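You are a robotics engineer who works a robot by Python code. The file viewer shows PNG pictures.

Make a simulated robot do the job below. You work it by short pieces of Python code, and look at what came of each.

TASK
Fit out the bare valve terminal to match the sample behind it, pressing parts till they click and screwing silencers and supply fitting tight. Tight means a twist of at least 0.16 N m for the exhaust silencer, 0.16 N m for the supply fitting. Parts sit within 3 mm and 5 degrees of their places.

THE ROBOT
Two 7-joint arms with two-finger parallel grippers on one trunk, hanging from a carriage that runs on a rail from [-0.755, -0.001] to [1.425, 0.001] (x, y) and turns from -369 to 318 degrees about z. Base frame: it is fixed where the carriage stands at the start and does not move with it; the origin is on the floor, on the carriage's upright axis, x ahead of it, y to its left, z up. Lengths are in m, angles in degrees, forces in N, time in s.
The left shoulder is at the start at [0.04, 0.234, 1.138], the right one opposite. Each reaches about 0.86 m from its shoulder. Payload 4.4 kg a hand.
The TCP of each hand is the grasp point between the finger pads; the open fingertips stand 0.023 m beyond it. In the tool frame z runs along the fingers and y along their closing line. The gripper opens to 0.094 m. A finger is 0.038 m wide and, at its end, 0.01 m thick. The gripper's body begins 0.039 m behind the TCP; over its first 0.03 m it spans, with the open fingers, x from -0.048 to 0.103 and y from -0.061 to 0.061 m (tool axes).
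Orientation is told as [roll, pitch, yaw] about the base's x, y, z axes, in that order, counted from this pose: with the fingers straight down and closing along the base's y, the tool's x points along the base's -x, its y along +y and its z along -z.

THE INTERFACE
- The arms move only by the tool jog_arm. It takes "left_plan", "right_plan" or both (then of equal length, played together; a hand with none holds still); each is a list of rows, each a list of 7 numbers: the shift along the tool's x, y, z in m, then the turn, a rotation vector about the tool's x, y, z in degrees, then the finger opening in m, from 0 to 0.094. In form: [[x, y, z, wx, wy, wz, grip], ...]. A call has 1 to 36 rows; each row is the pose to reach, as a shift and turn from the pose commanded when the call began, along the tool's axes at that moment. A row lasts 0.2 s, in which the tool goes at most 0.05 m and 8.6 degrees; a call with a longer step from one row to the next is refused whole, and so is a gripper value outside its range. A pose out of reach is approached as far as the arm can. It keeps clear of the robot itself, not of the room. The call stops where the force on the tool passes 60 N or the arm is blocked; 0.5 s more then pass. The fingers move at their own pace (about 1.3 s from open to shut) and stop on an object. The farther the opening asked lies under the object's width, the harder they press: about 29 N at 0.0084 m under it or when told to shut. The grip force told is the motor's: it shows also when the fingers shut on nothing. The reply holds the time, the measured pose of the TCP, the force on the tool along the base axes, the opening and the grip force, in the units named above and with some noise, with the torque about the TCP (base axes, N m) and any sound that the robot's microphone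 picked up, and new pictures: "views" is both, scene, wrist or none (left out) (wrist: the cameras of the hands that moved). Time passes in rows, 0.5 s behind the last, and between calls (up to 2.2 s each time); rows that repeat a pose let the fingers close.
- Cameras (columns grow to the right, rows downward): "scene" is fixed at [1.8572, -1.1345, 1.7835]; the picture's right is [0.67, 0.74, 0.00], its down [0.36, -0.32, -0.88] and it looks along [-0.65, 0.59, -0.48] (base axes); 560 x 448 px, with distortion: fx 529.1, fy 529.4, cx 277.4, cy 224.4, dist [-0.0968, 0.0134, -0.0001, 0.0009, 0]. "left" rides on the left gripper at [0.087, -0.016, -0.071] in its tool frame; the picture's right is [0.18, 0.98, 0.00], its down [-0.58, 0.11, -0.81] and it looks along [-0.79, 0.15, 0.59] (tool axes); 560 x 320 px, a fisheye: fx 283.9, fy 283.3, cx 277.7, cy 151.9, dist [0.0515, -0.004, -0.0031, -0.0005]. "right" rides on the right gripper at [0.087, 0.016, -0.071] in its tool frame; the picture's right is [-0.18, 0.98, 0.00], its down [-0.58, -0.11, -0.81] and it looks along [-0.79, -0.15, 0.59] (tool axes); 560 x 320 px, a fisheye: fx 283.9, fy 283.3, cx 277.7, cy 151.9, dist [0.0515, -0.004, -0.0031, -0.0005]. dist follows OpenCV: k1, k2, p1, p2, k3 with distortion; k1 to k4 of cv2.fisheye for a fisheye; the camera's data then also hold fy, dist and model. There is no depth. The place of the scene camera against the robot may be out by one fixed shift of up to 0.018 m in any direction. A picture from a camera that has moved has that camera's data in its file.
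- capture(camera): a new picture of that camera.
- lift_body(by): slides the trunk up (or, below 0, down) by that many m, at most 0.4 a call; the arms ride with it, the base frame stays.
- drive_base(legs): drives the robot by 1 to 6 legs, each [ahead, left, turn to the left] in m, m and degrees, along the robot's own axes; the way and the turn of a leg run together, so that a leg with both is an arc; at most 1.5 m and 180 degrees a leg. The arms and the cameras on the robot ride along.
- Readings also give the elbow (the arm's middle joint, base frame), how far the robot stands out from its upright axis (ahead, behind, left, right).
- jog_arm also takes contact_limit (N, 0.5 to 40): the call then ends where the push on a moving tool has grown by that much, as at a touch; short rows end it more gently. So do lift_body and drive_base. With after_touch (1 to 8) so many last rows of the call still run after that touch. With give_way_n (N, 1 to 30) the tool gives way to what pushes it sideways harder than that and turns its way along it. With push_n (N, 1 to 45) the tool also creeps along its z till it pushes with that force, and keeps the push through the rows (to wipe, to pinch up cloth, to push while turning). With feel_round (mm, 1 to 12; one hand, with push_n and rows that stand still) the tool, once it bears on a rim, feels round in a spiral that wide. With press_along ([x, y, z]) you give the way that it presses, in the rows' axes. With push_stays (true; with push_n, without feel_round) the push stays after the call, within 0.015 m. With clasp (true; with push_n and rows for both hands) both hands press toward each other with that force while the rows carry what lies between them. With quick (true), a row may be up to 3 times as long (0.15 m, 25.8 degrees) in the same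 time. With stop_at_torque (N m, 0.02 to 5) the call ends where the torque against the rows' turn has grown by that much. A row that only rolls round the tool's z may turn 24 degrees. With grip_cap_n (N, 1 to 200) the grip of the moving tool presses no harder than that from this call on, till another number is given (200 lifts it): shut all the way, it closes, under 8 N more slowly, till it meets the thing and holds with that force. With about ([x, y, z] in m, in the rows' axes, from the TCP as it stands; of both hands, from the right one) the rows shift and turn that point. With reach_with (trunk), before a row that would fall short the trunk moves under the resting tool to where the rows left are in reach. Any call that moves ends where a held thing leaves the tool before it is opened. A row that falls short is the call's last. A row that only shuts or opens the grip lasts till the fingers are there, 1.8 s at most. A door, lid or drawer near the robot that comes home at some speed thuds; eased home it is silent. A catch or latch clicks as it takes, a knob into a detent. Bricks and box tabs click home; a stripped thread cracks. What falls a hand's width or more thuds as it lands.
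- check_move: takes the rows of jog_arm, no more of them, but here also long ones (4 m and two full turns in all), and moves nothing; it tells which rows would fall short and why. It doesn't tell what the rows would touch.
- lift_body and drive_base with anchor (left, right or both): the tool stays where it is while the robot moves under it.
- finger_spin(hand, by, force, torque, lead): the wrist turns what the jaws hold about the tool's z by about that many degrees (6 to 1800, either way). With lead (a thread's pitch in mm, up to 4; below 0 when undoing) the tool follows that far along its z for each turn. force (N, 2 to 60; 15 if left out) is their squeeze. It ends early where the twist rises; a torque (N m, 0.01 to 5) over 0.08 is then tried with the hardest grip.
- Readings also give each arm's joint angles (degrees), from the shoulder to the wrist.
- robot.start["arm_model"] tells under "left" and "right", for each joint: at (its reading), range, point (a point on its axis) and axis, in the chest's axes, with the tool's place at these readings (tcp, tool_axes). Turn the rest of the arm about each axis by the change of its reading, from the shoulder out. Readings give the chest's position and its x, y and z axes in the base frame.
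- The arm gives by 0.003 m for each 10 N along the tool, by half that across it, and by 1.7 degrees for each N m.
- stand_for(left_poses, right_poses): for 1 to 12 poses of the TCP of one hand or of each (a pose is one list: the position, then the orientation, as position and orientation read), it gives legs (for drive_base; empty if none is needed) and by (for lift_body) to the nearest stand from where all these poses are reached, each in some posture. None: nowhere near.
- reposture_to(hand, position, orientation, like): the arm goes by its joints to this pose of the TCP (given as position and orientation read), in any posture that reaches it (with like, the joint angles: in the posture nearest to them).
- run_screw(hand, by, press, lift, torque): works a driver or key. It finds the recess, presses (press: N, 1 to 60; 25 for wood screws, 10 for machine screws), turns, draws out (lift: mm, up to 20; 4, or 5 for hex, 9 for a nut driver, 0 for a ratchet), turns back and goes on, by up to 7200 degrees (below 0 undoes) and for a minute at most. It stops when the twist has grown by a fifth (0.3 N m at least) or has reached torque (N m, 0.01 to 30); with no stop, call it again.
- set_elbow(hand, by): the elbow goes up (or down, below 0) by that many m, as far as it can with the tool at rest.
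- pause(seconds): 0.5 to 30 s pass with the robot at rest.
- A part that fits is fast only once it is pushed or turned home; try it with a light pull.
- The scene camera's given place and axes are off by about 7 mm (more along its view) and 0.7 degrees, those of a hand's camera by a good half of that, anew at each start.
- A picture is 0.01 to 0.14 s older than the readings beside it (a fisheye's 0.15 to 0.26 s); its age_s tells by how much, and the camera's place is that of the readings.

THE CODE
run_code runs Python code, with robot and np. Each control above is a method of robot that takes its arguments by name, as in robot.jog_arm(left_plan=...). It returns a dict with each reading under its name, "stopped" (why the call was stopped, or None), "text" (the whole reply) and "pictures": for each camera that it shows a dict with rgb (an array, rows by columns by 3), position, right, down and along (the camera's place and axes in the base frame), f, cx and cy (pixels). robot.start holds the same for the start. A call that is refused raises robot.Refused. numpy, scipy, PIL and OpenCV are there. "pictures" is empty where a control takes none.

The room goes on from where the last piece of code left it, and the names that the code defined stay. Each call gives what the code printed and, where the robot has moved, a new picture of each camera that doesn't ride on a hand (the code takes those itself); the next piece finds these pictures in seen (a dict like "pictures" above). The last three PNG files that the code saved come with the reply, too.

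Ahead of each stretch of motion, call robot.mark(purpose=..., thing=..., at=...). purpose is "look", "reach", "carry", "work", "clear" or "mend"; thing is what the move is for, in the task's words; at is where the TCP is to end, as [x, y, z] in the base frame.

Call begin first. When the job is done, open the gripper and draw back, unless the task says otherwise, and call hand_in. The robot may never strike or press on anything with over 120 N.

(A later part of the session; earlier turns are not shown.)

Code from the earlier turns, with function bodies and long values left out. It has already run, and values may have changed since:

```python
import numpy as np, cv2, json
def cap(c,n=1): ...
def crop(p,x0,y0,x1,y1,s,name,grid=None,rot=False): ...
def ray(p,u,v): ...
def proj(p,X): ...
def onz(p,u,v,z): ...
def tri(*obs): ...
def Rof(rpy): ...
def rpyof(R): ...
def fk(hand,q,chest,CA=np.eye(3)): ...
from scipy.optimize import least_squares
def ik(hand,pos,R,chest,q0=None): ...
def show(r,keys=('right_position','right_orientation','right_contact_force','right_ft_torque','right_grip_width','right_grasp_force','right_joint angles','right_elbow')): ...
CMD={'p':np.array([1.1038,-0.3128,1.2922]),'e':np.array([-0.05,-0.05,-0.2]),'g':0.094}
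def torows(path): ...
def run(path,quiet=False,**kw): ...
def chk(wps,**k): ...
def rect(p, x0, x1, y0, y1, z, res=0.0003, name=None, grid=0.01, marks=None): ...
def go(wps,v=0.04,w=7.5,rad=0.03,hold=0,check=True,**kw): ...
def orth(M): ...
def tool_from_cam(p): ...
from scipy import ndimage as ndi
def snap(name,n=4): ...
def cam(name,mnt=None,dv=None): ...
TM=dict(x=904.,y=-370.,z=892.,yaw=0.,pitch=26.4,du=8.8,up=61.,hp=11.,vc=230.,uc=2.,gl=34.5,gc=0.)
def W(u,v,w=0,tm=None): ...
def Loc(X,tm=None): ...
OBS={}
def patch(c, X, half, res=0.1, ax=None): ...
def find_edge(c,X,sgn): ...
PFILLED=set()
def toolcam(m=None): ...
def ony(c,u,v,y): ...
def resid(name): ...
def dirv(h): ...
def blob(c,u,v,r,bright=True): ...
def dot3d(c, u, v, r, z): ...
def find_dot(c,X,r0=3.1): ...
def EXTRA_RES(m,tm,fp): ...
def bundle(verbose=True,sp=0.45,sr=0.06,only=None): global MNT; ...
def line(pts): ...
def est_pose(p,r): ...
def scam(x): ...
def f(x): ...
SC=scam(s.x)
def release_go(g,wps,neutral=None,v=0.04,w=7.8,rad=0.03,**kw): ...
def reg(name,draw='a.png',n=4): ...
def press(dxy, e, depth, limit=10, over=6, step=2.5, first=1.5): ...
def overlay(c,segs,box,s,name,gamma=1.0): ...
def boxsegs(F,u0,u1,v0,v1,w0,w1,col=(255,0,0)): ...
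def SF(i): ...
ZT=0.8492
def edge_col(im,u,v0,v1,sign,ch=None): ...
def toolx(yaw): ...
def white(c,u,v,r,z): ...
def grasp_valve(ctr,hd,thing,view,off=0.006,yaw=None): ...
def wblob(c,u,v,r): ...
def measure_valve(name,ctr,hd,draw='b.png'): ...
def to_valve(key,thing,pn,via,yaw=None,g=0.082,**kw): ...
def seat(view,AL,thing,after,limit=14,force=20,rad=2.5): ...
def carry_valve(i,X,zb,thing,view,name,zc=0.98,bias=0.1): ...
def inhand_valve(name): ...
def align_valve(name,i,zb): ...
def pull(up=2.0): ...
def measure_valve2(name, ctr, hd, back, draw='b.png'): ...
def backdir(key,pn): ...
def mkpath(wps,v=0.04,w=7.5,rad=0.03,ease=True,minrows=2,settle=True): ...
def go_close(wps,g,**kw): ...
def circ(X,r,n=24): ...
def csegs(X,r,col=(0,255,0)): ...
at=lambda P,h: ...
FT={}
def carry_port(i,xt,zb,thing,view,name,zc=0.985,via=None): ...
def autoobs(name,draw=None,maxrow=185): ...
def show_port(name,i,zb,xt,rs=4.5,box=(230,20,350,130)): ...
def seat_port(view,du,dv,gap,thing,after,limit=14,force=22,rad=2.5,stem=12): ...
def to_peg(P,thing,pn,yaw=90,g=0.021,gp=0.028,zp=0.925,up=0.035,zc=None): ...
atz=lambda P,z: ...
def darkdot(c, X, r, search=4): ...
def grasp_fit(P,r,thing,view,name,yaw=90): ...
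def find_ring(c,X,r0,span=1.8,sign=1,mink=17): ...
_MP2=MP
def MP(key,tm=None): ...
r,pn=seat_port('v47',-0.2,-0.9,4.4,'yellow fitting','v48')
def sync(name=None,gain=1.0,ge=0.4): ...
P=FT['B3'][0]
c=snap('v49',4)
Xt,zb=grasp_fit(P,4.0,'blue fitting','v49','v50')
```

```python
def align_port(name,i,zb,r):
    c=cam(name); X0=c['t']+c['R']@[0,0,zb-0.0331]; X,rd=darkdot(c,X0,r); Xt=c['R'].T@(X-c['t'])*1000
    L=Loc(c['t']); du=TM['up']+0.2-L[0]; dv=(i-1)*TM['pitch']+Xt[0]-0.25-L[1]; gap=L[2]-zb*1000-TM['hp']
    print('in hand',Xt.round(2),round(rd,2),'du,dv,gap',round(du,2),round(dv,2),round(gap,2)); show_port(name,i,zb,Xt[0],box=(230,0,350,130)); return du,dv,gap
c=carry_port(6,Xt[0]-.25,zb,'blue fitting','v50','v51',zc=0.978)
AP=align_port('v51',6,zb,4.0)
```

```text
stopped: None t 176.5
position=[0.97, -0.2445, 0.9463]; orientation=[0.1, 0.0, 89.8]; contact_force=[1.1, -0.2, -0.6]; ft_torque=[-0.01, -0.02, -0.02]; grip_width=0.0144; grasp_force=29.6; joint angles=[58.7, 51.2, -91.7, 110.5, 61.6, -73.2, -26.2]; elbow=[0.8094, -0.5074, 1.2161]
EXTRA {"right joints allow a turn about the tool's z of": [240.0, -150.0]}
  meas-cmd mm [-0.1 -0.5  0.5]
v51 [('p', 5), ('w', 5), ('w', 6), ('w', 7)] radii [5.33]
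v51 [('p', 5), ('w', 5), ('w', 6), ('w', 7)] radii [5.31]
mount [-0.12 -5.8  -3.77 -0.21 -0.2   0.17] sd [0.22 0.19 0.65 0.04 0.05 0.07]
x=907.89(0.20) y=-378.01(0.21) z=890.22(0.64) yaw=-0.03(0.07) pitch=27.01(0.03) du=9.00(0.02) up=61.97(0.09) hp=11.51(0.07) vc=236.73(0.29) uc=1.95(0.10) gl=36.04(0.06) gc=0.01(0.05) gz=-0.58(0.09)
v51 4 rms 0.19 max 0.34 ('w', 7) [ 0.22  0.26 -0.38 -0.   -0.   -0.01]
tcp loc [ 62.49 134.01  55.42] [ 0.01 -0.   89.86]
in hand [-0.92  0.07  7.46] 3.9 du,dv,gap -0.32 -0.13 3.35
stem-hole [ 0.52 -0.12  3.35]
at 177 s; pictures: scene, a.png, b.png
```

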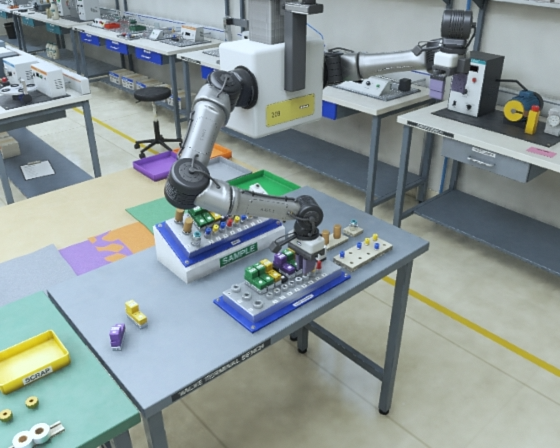

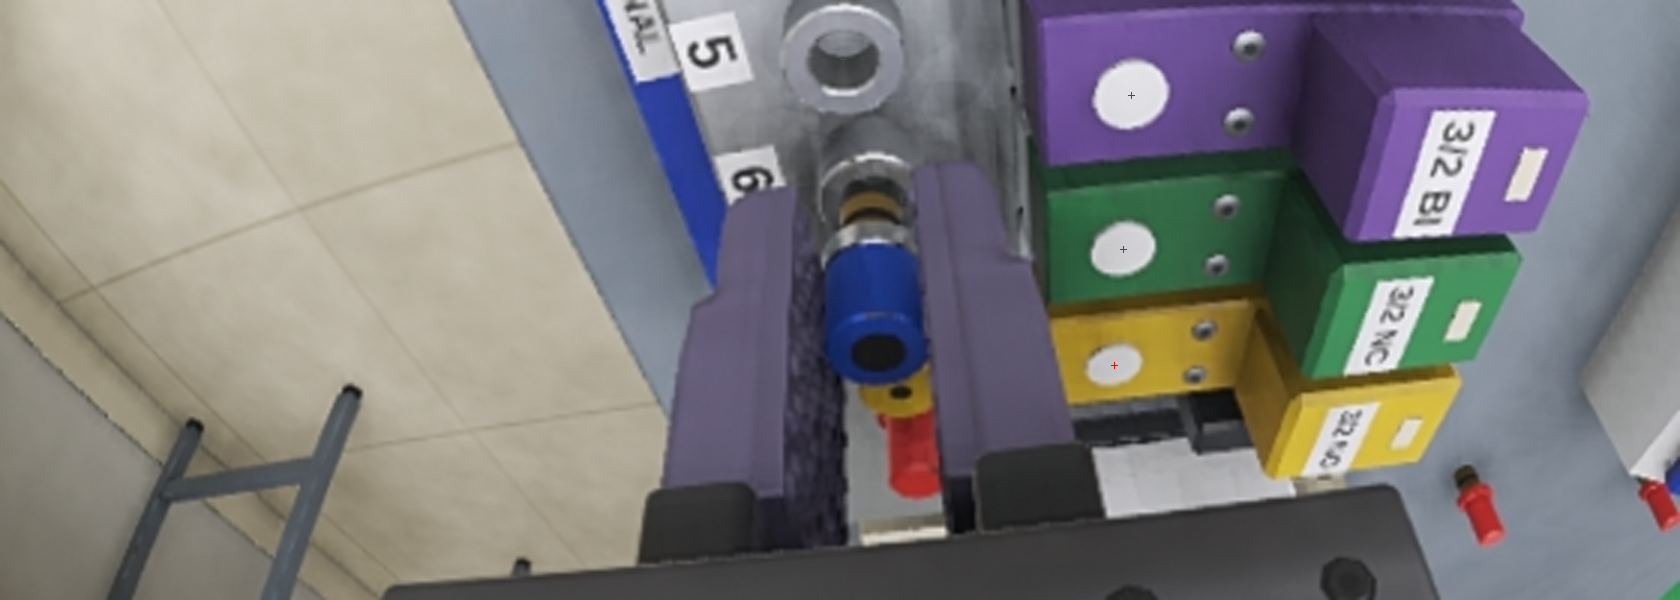

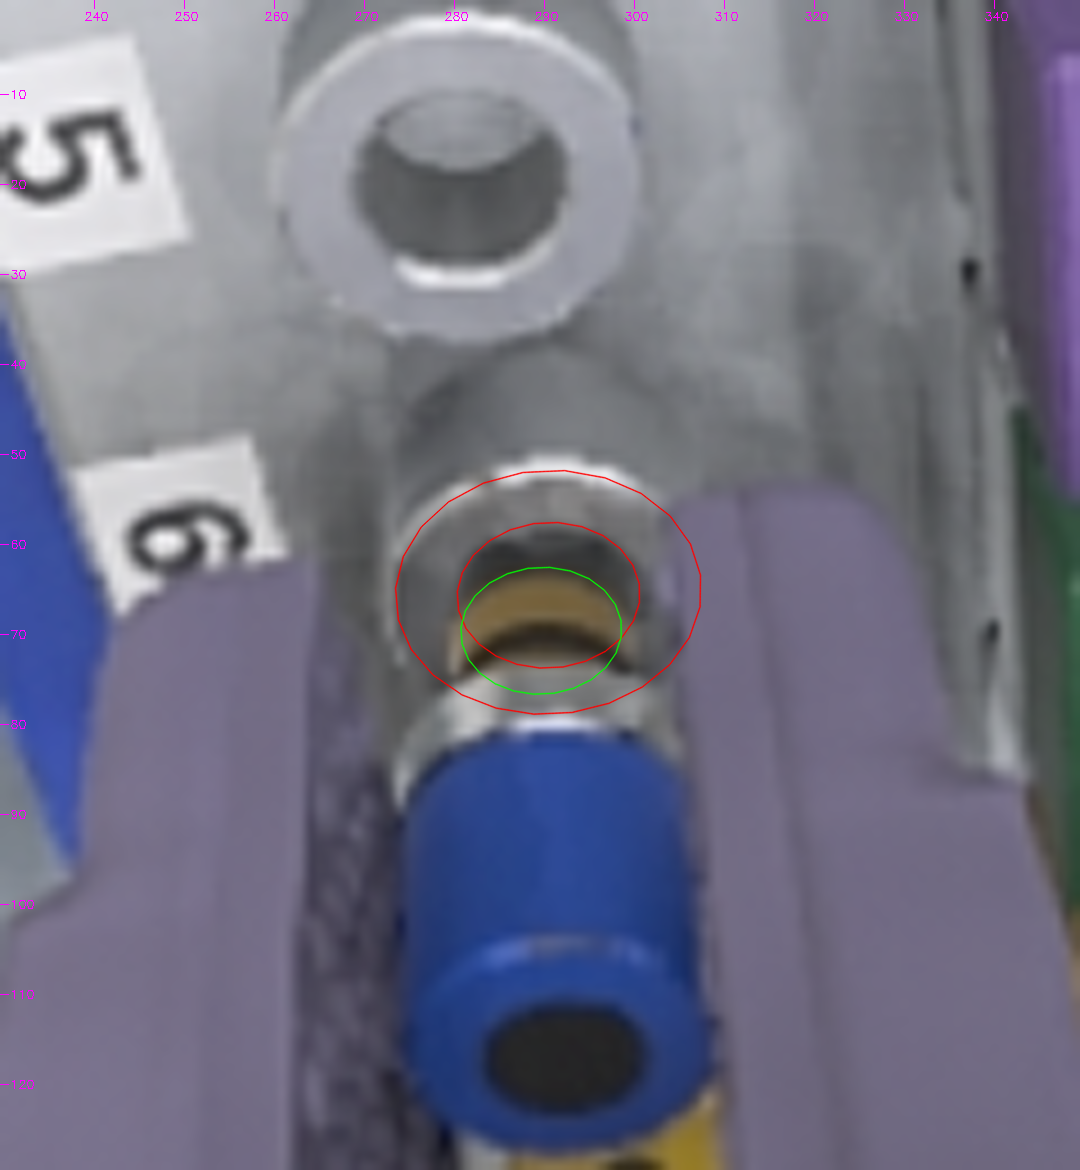

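```python
r,pn=seat_port('v51',-0.3,0.25,3.35,'blue fitting','v52')
```

```text
press: stopped in row 8 (right hand): | heard snap | loc [ 62.5 134.8  39.4] [0.1, -0.1, 89.8] F [-1.2, -0.4, 1.2] T [-0.01, 0.03, 0.03] gw 0.0144
v52 [('p', 5), ('w', 5), ('w', 6), ('w', 7)] radii [5.32]
v52 [('p', 5), ('w', 5), ('w', 6), ('w', 7)] radii [5.31]
mount [-0.15 -5.78 -3.75 -0.21 -0.2   0.18] sd [0.21 0.19 0.65 0.04 0.05 0.07]
x=907.87(0.20) y=-378.01(0.21) z=890.21(0.64) yaw=-0.04(0.07) pitch=27.01(0.03) du=9.00(0.02) up=61.97(0.09) hp=11.51(0.07) vc=236.73(0.29) uc=1.95(0.10) gl=36.04(0.06) gc=0.01(0.05) gz=-0.58(0.09)
v52 4 rms 0.16 max 0.26 ('w', 6) [-0.07  0.49 -0.04 -0.    0.   -0.02]
tcp loc [ 62.19 135.25  39.03] [ 0.1  -0.04 89.81]
pull: dz 0.0 F [0.7, 0.8, -6.8] heard None
at 179 s; pictures: scene, a.png
```

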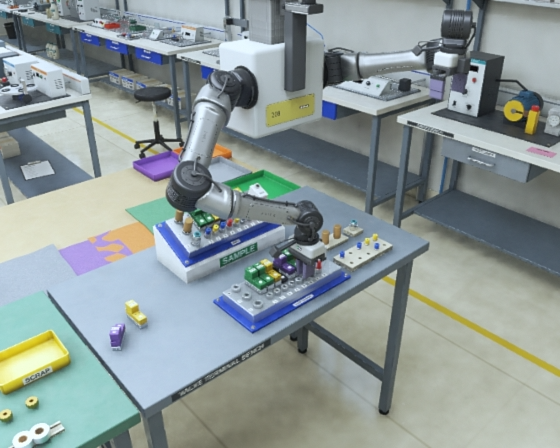

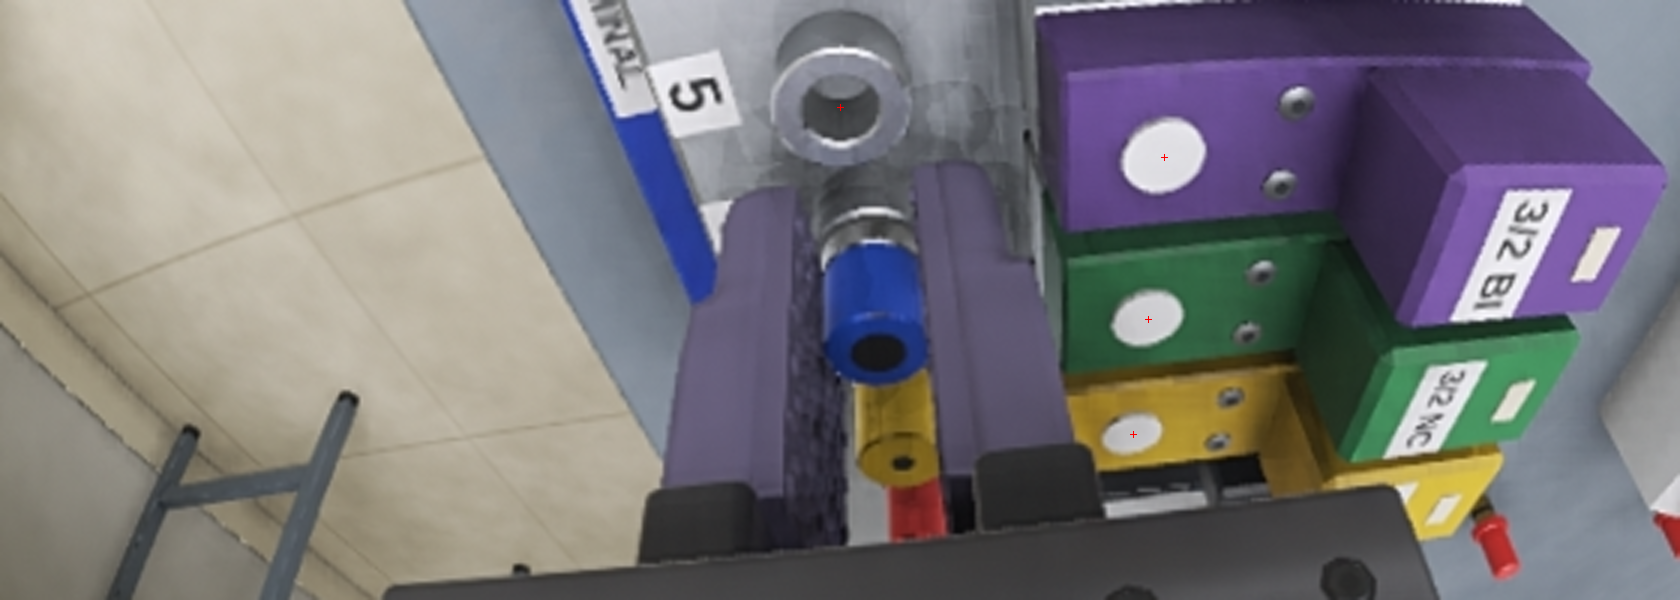

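```python
def fetch_fit(key,i,r,thing,pn,n):
    P=FT[key][0]
    to_peg(P,thing,pn,g=0.023,up=0.048,zc=0.97)
    c=snap(f'v{n}',4)
    Xt,zb=grasp_fit(P,r,thing,f'v{n}',f'v{n+1}'); assert 0.0138<CMD['last']['right_grip_width']<0.0152
    c=carry_port(i,Xt[0],zb,thing,f'v{n+1}',f'v{n+2}',zc=0.98)
    return align_port(f'v{n+2}',i,zb,r),zb
AP,zb=fetch_fit('Yb',5,2.0,'yellow fitting',pn,53)
```

```text
stopped: None t 182.8
position=[0.9386, 0.0546, 0.9253]; orientation=[0.0, -0.1, 89.8]; contact_force=[0.8, -0.3, 0.1]; ft_torque=[-0.03, 0.02, 0.0]; grip_width=0.0275; grasp_force=0.0; joint angles=[55.1, 9.3, -93.0, 93.7, 54.9, -84.3, -2.9]; elbow=[0.8945, -0.2652, 1.1349]
EXTRA {"right joints allow a turn about the tool's z of": [220.0, -180.0]}
  meas-cmd mm [-0.7 -1.6  0.3]
top [0.9397 0.065  0.8864] 1.8 vs [ 0.4 -1.2  0. ]
stopped: None t 184.5
position=[0.939, 0.0656, 0.8943]; orientation=[-0.2, -0.2, 89.8]; contact_force=[0.6, -0.1, 0.3]; ft_torque=[0.02, 0.0, 0.0]; grip_width=0.0143; grasp_force=29.4; joint angles=[53.7, 7.0, -95.1, 88.1, 53.9, -80.5, -4.2]; elbow=[0.8901, -0.2477, 1.1283]
EXTRA {"right joints allow a turn about the tool's z of": [210.0, -180.0]}
  meas-cmd mm [-0.7  0.6  0.5]
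in hand [-0.09  0.29  7.89] 1.9 zb 0.040988851707697935
stopped: None t 187.8
position=[0.9711, -0.2693, 0.9449]; orientation=[0.0, -0.1, 89.9]; contact_force=[0.4, 0.0, 0.0]; ft_torque=[-0.04, 0.0, -0.02]; grip_width=0.0138; grasp_force=29.0; joint angles=[58.3, 54.4, -90.9, 110.1, 62.6, -72.0, -29.7]; elbow=[0.7968, -0.5232, 1.2185]
EXTRA {"right joints allow a turn about the tool's z of": [210.0, -150.0]}
  meas-cmd mm [ 1.   0.8 -1.3]
v55 [('p', 4), ('w', 5), ('w', 6)] radii [5.21]
v55 [('p', 4), ('w', 5), ('w', 6)] radii [5.23]
mount [-0.16 -5.79 -3.74 -0.22 -0.2   0.18] sd [0.21 0.19 0.65 0.04 0.05 0.07]
x=907.86(0.20) y=-378.01(0.21) z=890.18(0.64) yaw=-0.04(0.07) pitch=27.01(0.03) du=9.00(0.02) up=61.96(0.09) hp=11.52(0.07) vc=236.71(0.29) uc=1.95(0.10) gl=36.04(0.06) gc=0.01(0.05) gz=-0.57(0.09)
v55 3 rms 0.25 max 0.51 ('w', 5) [ 0.41  0.11  0.64  0.    0.01 -0.  ]
tcp loc [ 63.43 108.05  55.43] [ 0.   -0.04 89.9 ]
in hand [0.38 0.25 7.89] 1.84 du,dv,gap -1.27 0.1 2.93
stem-hole [ 1.46 -0.32  2.93]
at 188 s; pictures: scene, c.png, a.png, b.png
```

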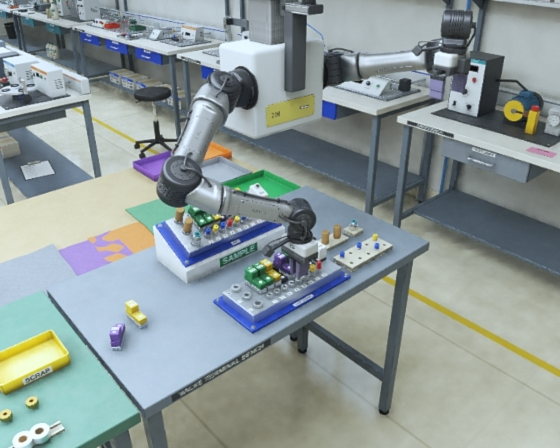

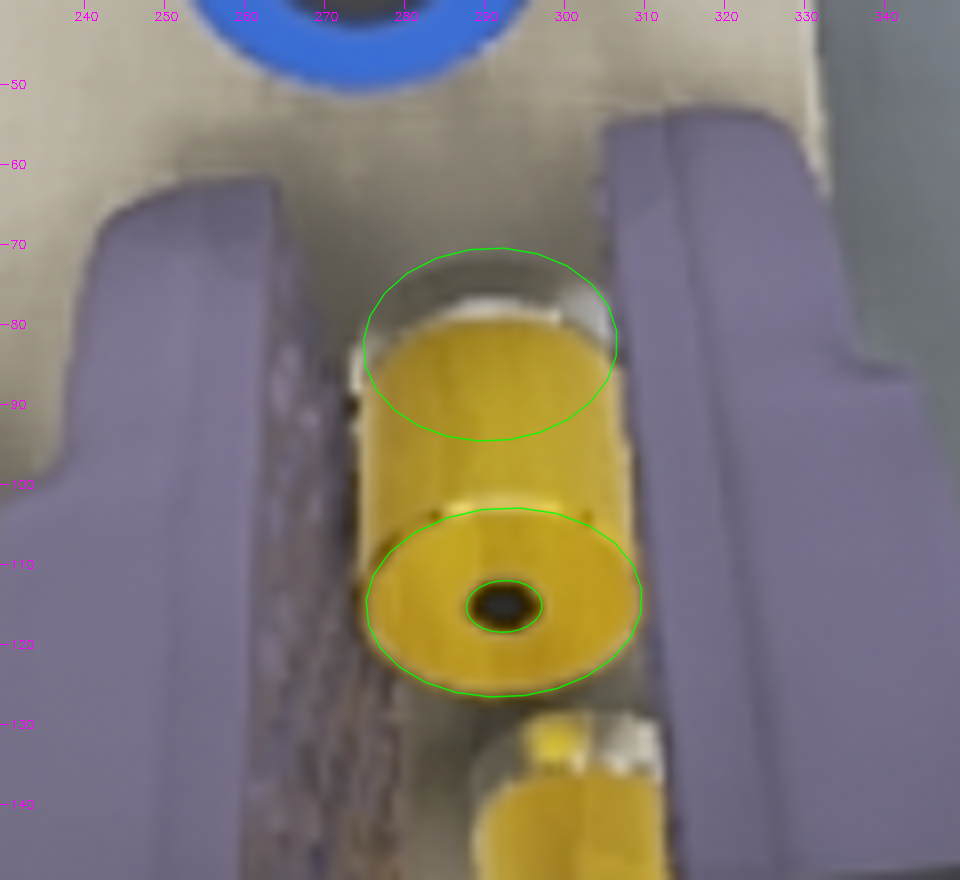

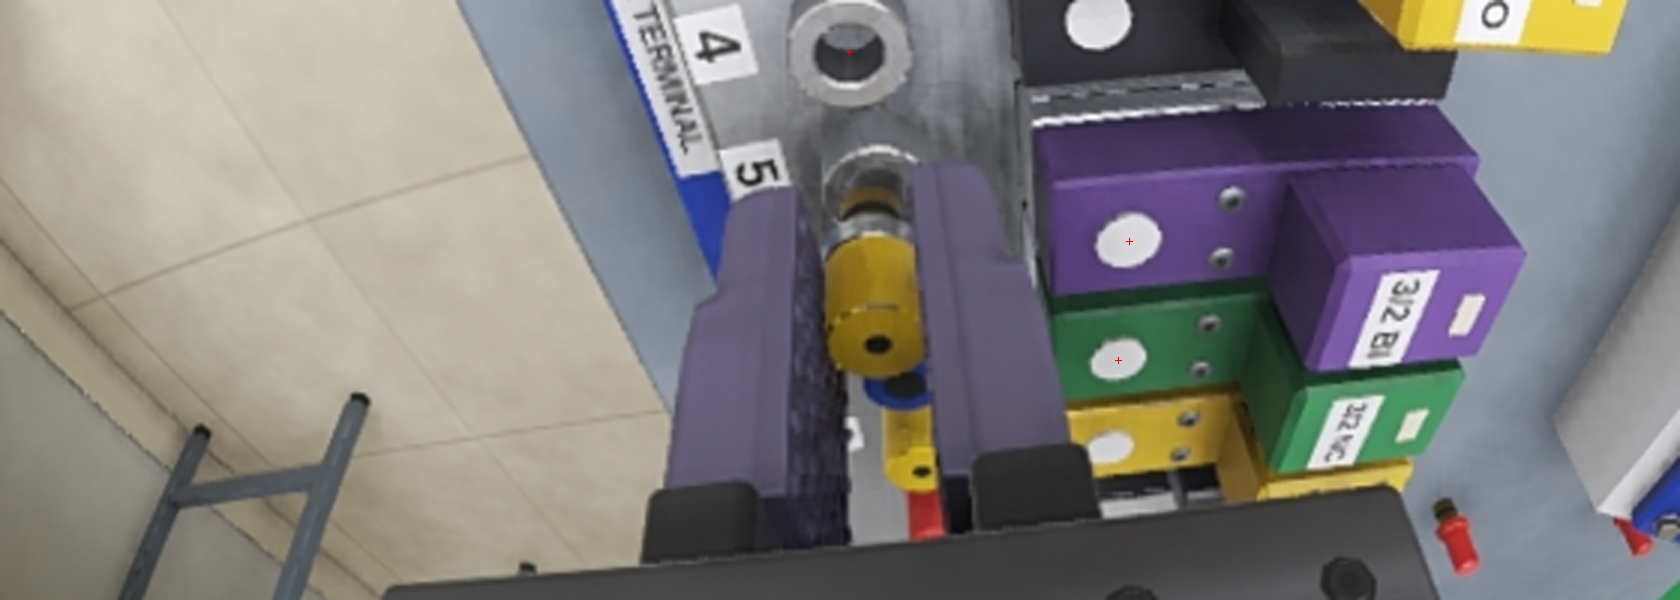

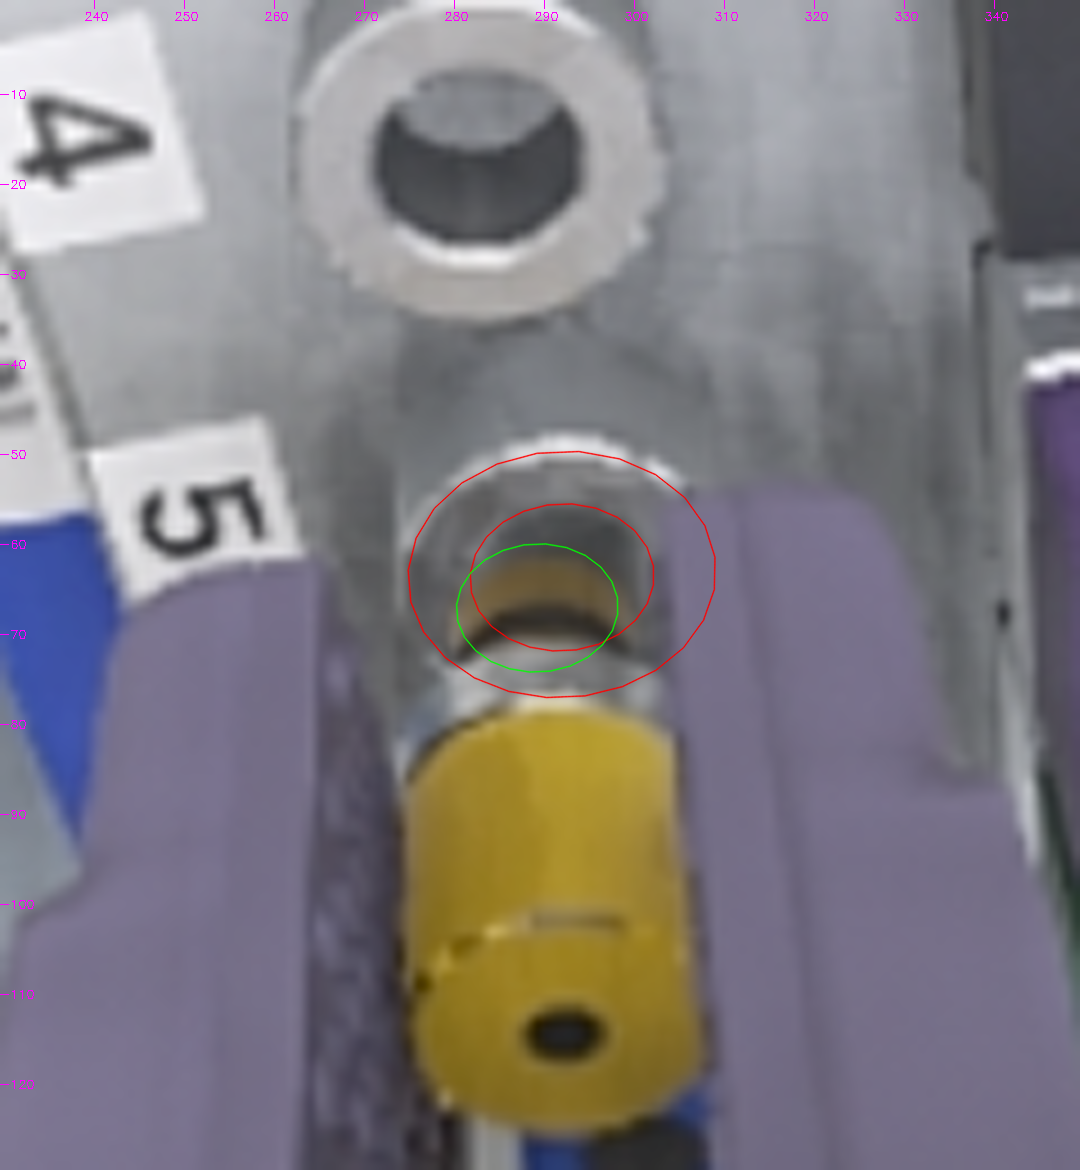

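```python
r,pn=seat_port('v55',-1.2,0.2,2.9,'yellow fitting','v56')
```

```text
press: stopped in row 8 (right hand): | heard snap | loc [ 62.6 109.4  40.6] [0.0, 0.0, 90.2] F [-0.1, 0.7, 1.1] T [0.0, -0.03, -0.13] gw 0.0138
v56 [('p', 4), ('w', 4), ('w', 5), ('w', 6)] radii [5.29]
v56 [('p', 4), ('w', 4), ('w', 5), ('w', 6)] radii [5.3]
mount [-0.15 -5.81 -3.75 -0.22 -0.2   0.18] sd [0.21 0.19 0.65 0.04 0.04 0.06]
x=907.86(0.19) y=-378.00(0.20) z=890.17(0.64) yaw=-0.04(0.07) pitch=27.01(0.03) du=9.00(0.02) up=61.97(0.08) hp=11.52(0.07) vc=236.72(0.28) uc=1.95(0.10) gl=36.04(0.06) gc=0.01(0.05) gz=-0.57(0.09)
v56 4 rms 0.28 max 0.58 ('w', 4) [ 0.2  -0.3   0.17 -0.    0.01 -0.01]
tcp loc [ 62.17 108.57  40.25] [ 0.02 -0.02 90.21]
pull: dz 0.0 F [1.1, 1.6, -5.6] heard None
at 190 s; pictures: scene, a.png
```

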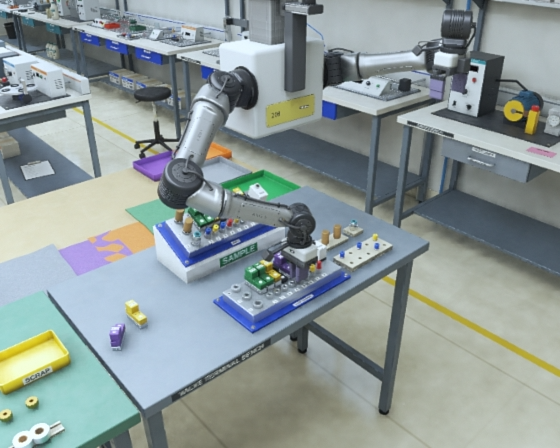

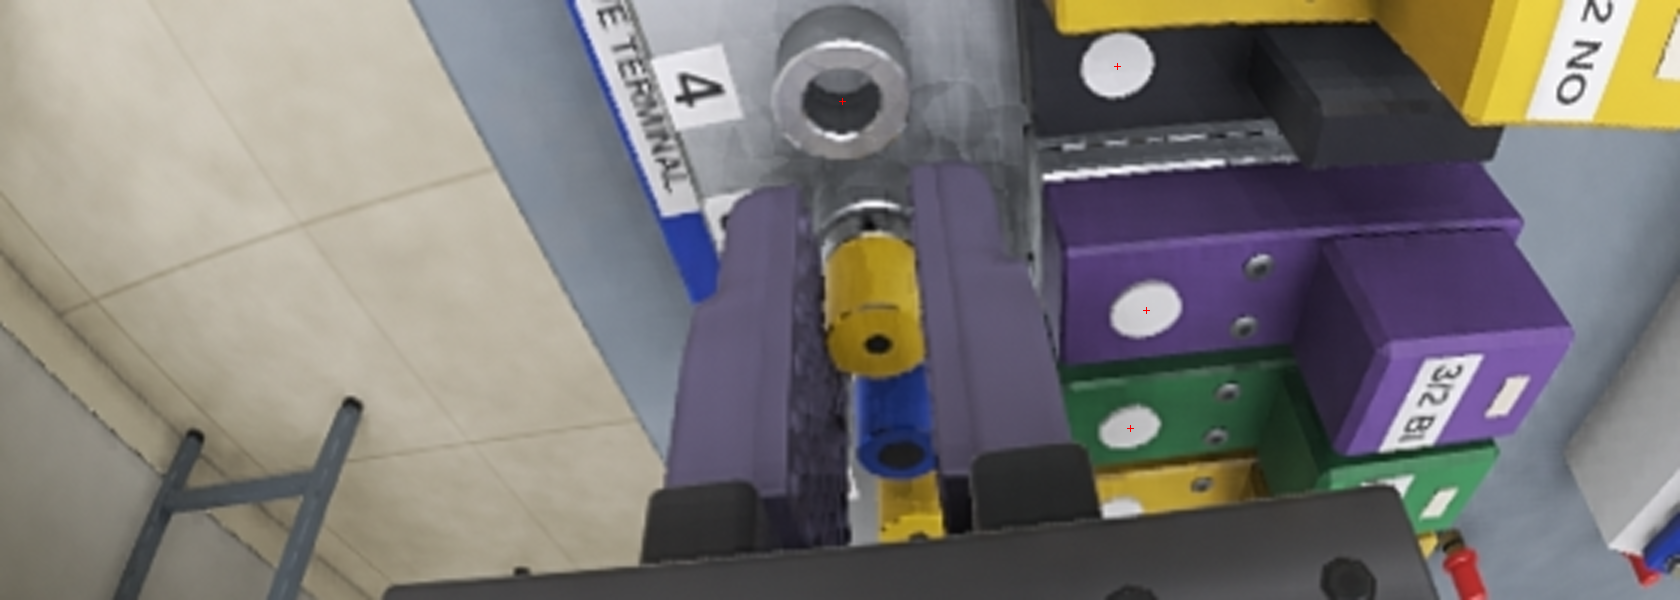

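```python
r=CMD['last']; q=np.array(r['right_joint angles']); ch=np.array(r['chest position'])
for pos,yw in [([0.97,-0.27,0.985],90),([0.86,-0.14,0.99],115),([0.755,-0.046,0.96],135),([0.7475,-0.0387,0.892],135)]:
    q,e,el=ik('right',np.array(pos),Rof([0,0,yw]),ch,q); print(q.round(0),round(e,2),el)
print('sample manifold corner',tri((cam('R0'),512.5,22),(SC,252,188.5))) 
print(tri((SC,275.5,216),(cam('v19'),540,190)))
for v,uv in[('v43',(516.5,148.5)),('v47',(505.5,165.5)),('v51',(496.5,176))]: print(onz(cam(v),*uv,0.882))
```

```text
[ 61.  57. -89. 115.  66. -76. -29.] 0.0 [ 0.7932 -0.5296  1.2384]
[ 60.  42. -97. 131.  55. -85. -23.] 0.0 [ 0.8449 -0.4636  1.1971]
[  54.   23. -107.  133.   45.  -92.  -20.] 0.0 [ 0.8712 -0.3516  1.1305]
[  48.   22. -111.  124.   37.  -86.  -24.] 0.0 [ 0.8479 -0.3464  1.1009]
sample manifold corner (array([ 0.5788, -0.121 ,  0.9959]), [1.3, 1.3])
(array([ 0.6923, -0.0997,  0.9242]), [11.0, 11.0])
[ 0.7503 -0.0422  0.882 ]
[ 0.7511 -0.0427  0.882 ]
[ 0.7518 -0.046   0.882 ]
at 190 s; pictures: none, as the robot has not moved
```

```python
P=np.array([0.7485,-0.040,0.882]); pre=atz(P,0.925)+0.012*toolx(135)
robot.mark(purpose='reach',thing='red plug',at=pre.tolist())
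release_go(0.023,[(atz(pn,0.988),None,None),([0.79,-0.075,0.988],[0,0,130],0.028),(pre,[0,0,135],None)],neutral=pn,rad=0.025,v=0.04)
c=snap('v57',4); print(c['t'],rpyof(c['R']))
overlay(c,csegs(P,6)+csegs(at(P,0),4.5)+csegs(at(P,12),8),(230,20,350,130),9,'b.png'); crop(c,0,0,560,200,3,'a.png',20)
```

```text
stopped: None t 194.3
position=[0.7568, -0.0492, 0.9255]; orientation=[0.1, -0.3, 134.9]; contact_force=[-0.4, 0.2, 0.4]; ft_torque=[0.0, 0.0, 0.0]; grip_width=0.0274; grasp_force=0.0; joint angles=[49.7, 24.3, -107.6, 128.8, 40.4, -89.3, -24.4]; elbow=[0.8501, -0.3607, 1.1144]
EXTRA {"right joints allow a turn about the tool's z of": [280.0, -180.0]}
  meas-cmd mm [-0.2 -0.7  0.5]
[ 0.756  -0.0499  0.9251] [  0.0618  -0.2754 135.0008]
at 194 s; pictures: scene, b.png, a.png
```

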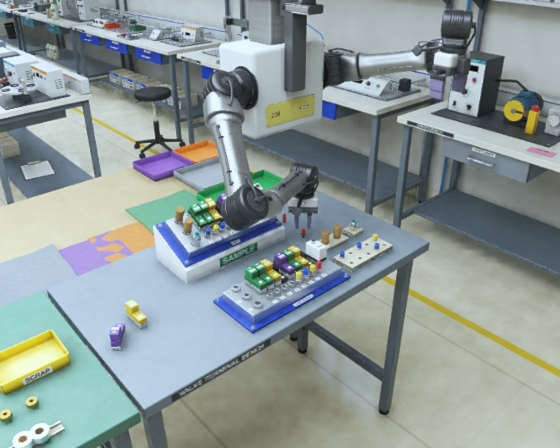

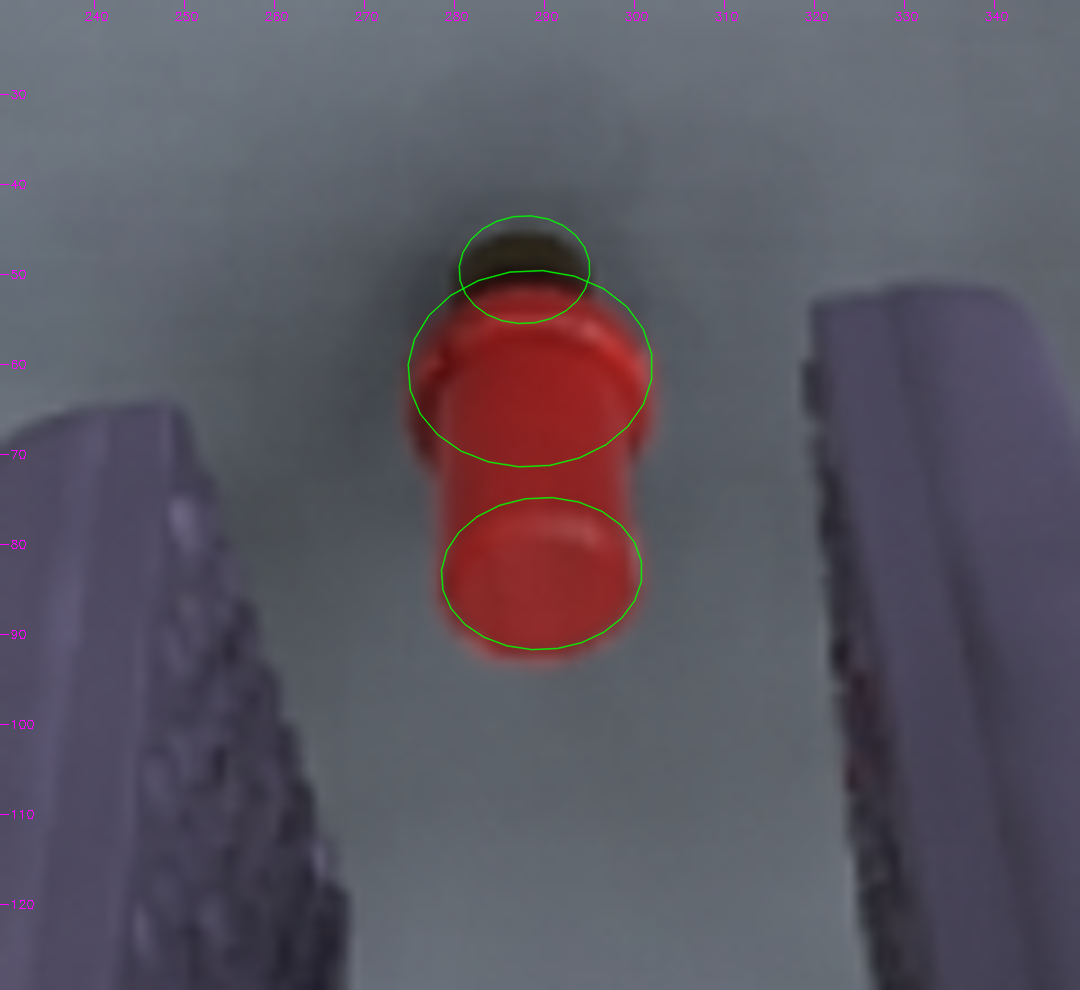

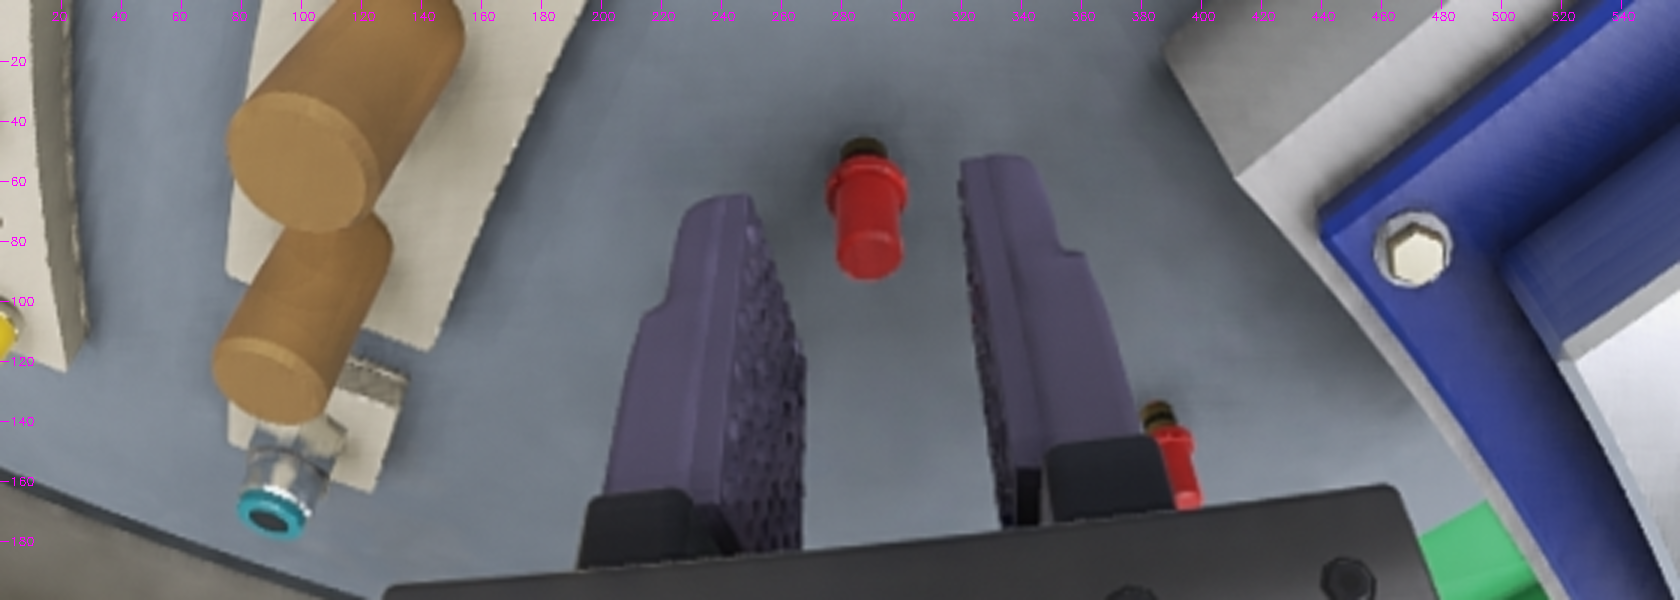

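```python
sync('v57',0.9)
tg=atz(P-0.0005*toolx(135),ZT+0.0428)
robot.mark(purpose='reach',thing='red plug',at=tg.tolist())
go_close([(tg+[0,0,0.014],[0,0,135],0.024),(tg,None,None)],0.0,v=0.02,rad=0.008)
c=snap('v58',4); print(c['t'],rpyof(c['R'])); Pc=c['t'].copy(); zb=c['t'][2]-ZT
overlay(c,csegs(at(Pc,32.8),6)+csegs(at(Pc,0),4.5)+csegs(at(Pc,12),8)+csegs(at(Pc,15),8),(230,30,350,140),8,'c.png',.8)
assert 0.0100<CMD['last']['right_grip_width']<0.0120
c=carry_port(4,0.3,zb,'red plug','v58','v59',zc=1.0)
show_port('v59',4,zb,0.3,box=(230,0,350,130))
```

```text
stopped: None t 196.2
position=[0.7475, -0.0397, 0.8931]; orientation=[0.1, 0.2, 135.0]; contact_force=[-0.7, 0.4, -0.3]; ft_torque=[0.0, 0.04, 0.01]; grip_width=0.0102; grasp_force=29.0; joint angles=[46.8, 22.3, -109.7, 123.8, 36.9, -87.1, -24.7]; elbow=[0.8433, -0.3506, 1.0974]
EXTRA {"right joints allow a turn about the tool's z of": [280.0, -180.0]}
  meas-cmd mm [-0.6 -0.1  1.1]
[ 0.747  -0.041   0.8925] [  0.1358   0.2489 135.0861]
stopped: None t 199.7
position=[0.9709, -0.2957, 0.947]; orientation=[0.3, -0.1, 90.1]; contact_force=[-0.4, 0.0, -0.7]; ft_torque=[-0.01, 0.0, -0.02]; grip_width=0.0102; grasp_force=28.8; joint angles=[56.9, 57.3, -89.0, 109.5, 63.4, -71.4, -33.9]; elbow=[0.7799, -0.5332, 1.2292]
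EXTRA {"right joints allow a turn about the tool's z of": [250.0, -140.0]}
  meas-cmd mm [ 0.8  1.  -1.5]
v59 [('p', 3), ('w', 3), ('w', 5), ('w', 6)] radii [5.36]
v59 [('p', 3), ('w', 3), ('w', 5), ('w', 6)] radii [5.37]
mount [-0.15 -5.81 -3.75 -0.22 -0.2   0.18] sd [0.21 0.19 0.65 0.04 0.04 0.06]
x=907.87(0.19) y=-378.00(0.20) z=890.16(0.64) yaw=-0.04(0.06) pitch=27.01(0.03) du=9.00(0.02) up=61.96(0.08) hp=11.52(0.07) vc=236.71(0.28) uc=1.95(0.10) gl=36.04(0.05) gc=0.01(0.05) gz=-0.57(0.09)
v59 4 rms 0.18 max 0.33 ('w', 5) [-0.   -0.04  0.25 -0.    0.   -0.01]
tcp loc [63.93 82.23 57.41] [ 0.23 -0.03 90.17]
stem-hole [1.79 0.93 2.59]
at 200 s; pictures: scene, c.png, a.png, b.png
```

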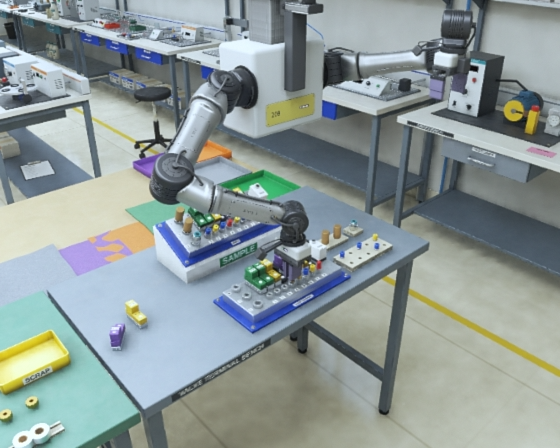

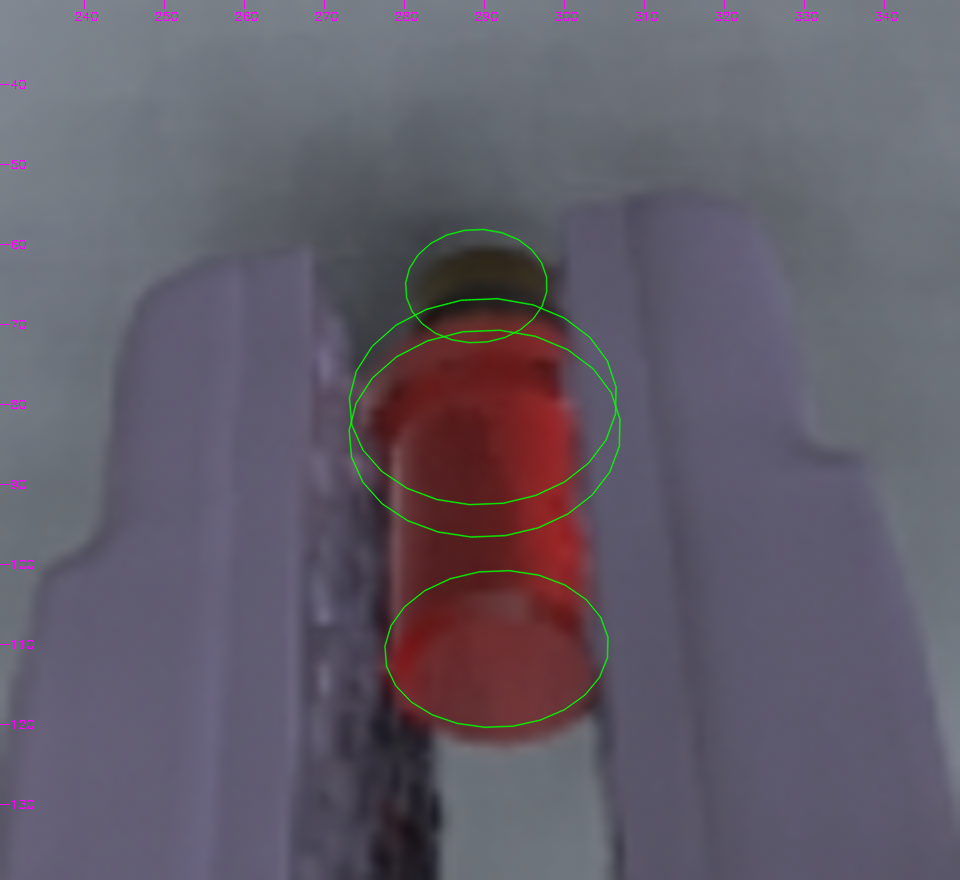

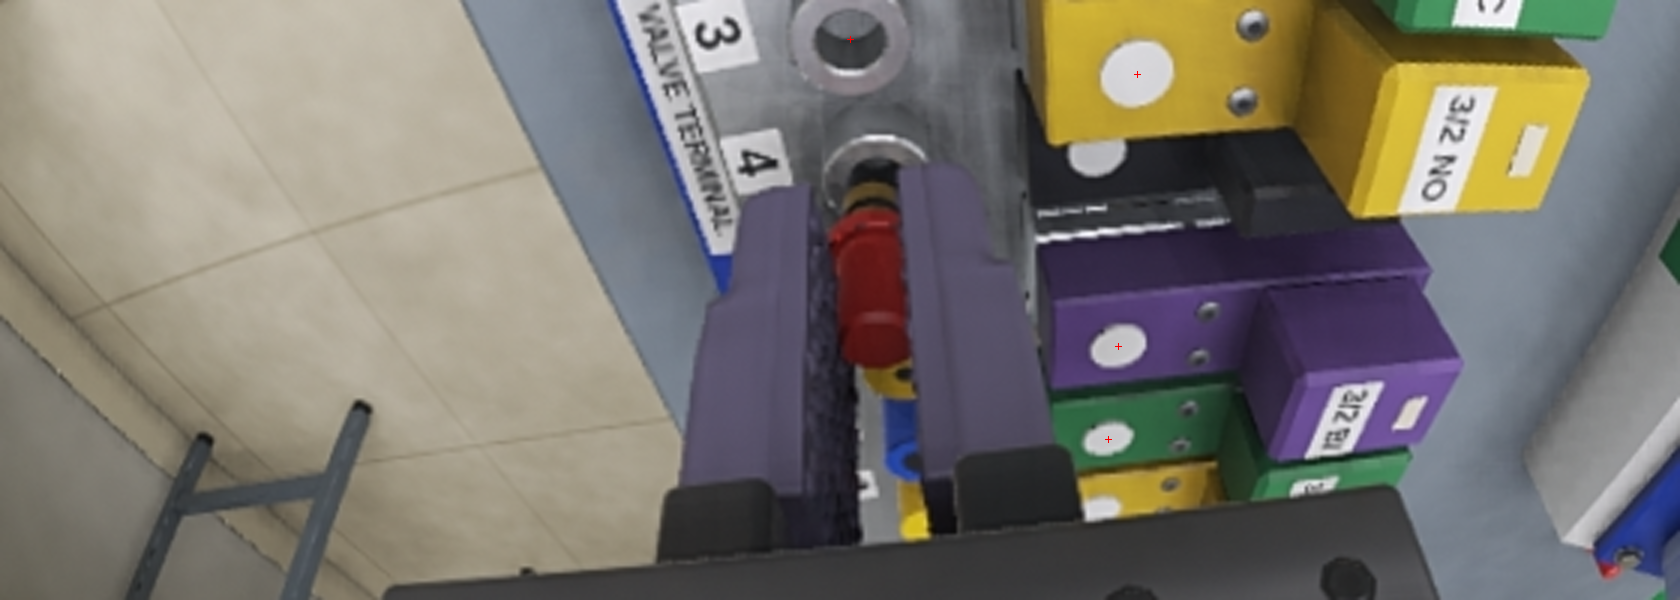

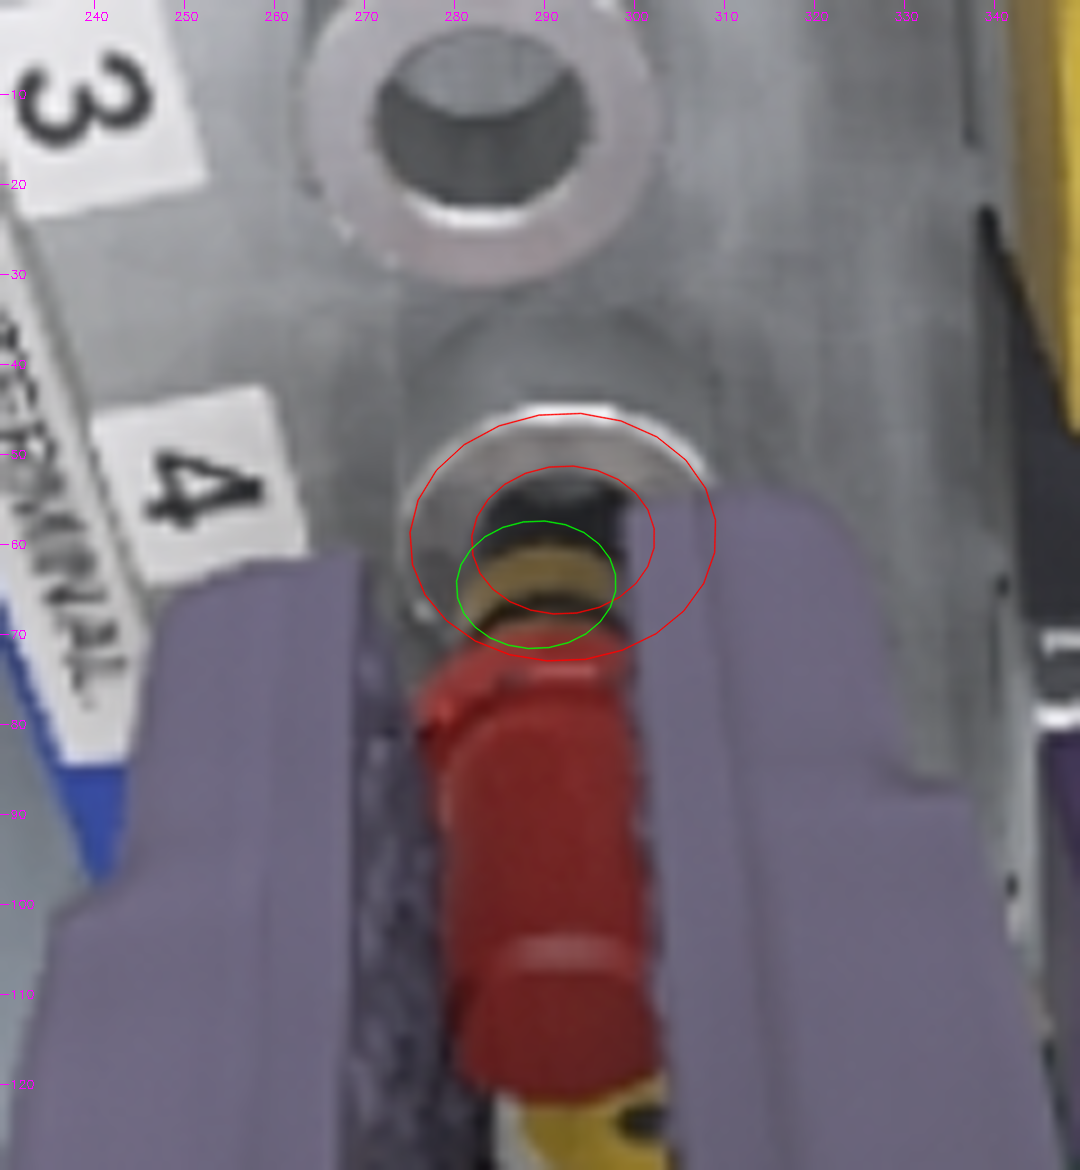

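```python
r,pn=seat_port('v59',-1.4,-2.2,2.8,'red plug','v60')
```

```text
press: stopped in row 8 (right hand): | heard snap | loc [62.2 79.6 43.1] [0.2, 0.0, 90.1] F [-1.7, -0.2, 0.4] T [-0.03, -0.03, 0.04] gw 0.0102
v60 [('p', 3), ('w', 3), ('w', 5), ('w', 6)] radii [5.34]
v60 [('p', 3), ('w', 3), ('w', 5), ('w', 6)] radii [5.34]
mount [-0.12 -5.81 -3.78 -0.22 -0.2   0.18] sd [0.21 0.19 0.65 0.04 0.04 0.06]
x=907.88(0.19) y=-378.02(0.20) z=890.15(0.64) yaw=-0.03(0.06) pitch=27.01(0.03) du=9.00(0.02) up=61.98(0.08) hp=11.52(0.07) vc=236.76(0.28) uc=1.95(0.10) gl=36.05(0.05) gc=0.01(0.05) gz=-0.57(0.09)
v60 4 rms 0.11 max 0.19 ('w', 5) [-0.42  0.06  0.2   0.    0.02 -0.02]
tcp loc [62.29 80.34 43.04] [ 0.19  0.08 90.14]
pull: dz 0.0 F [1.8, -0.3, -5.5] heard None
at 202 s; pictures: scene, a.png
```

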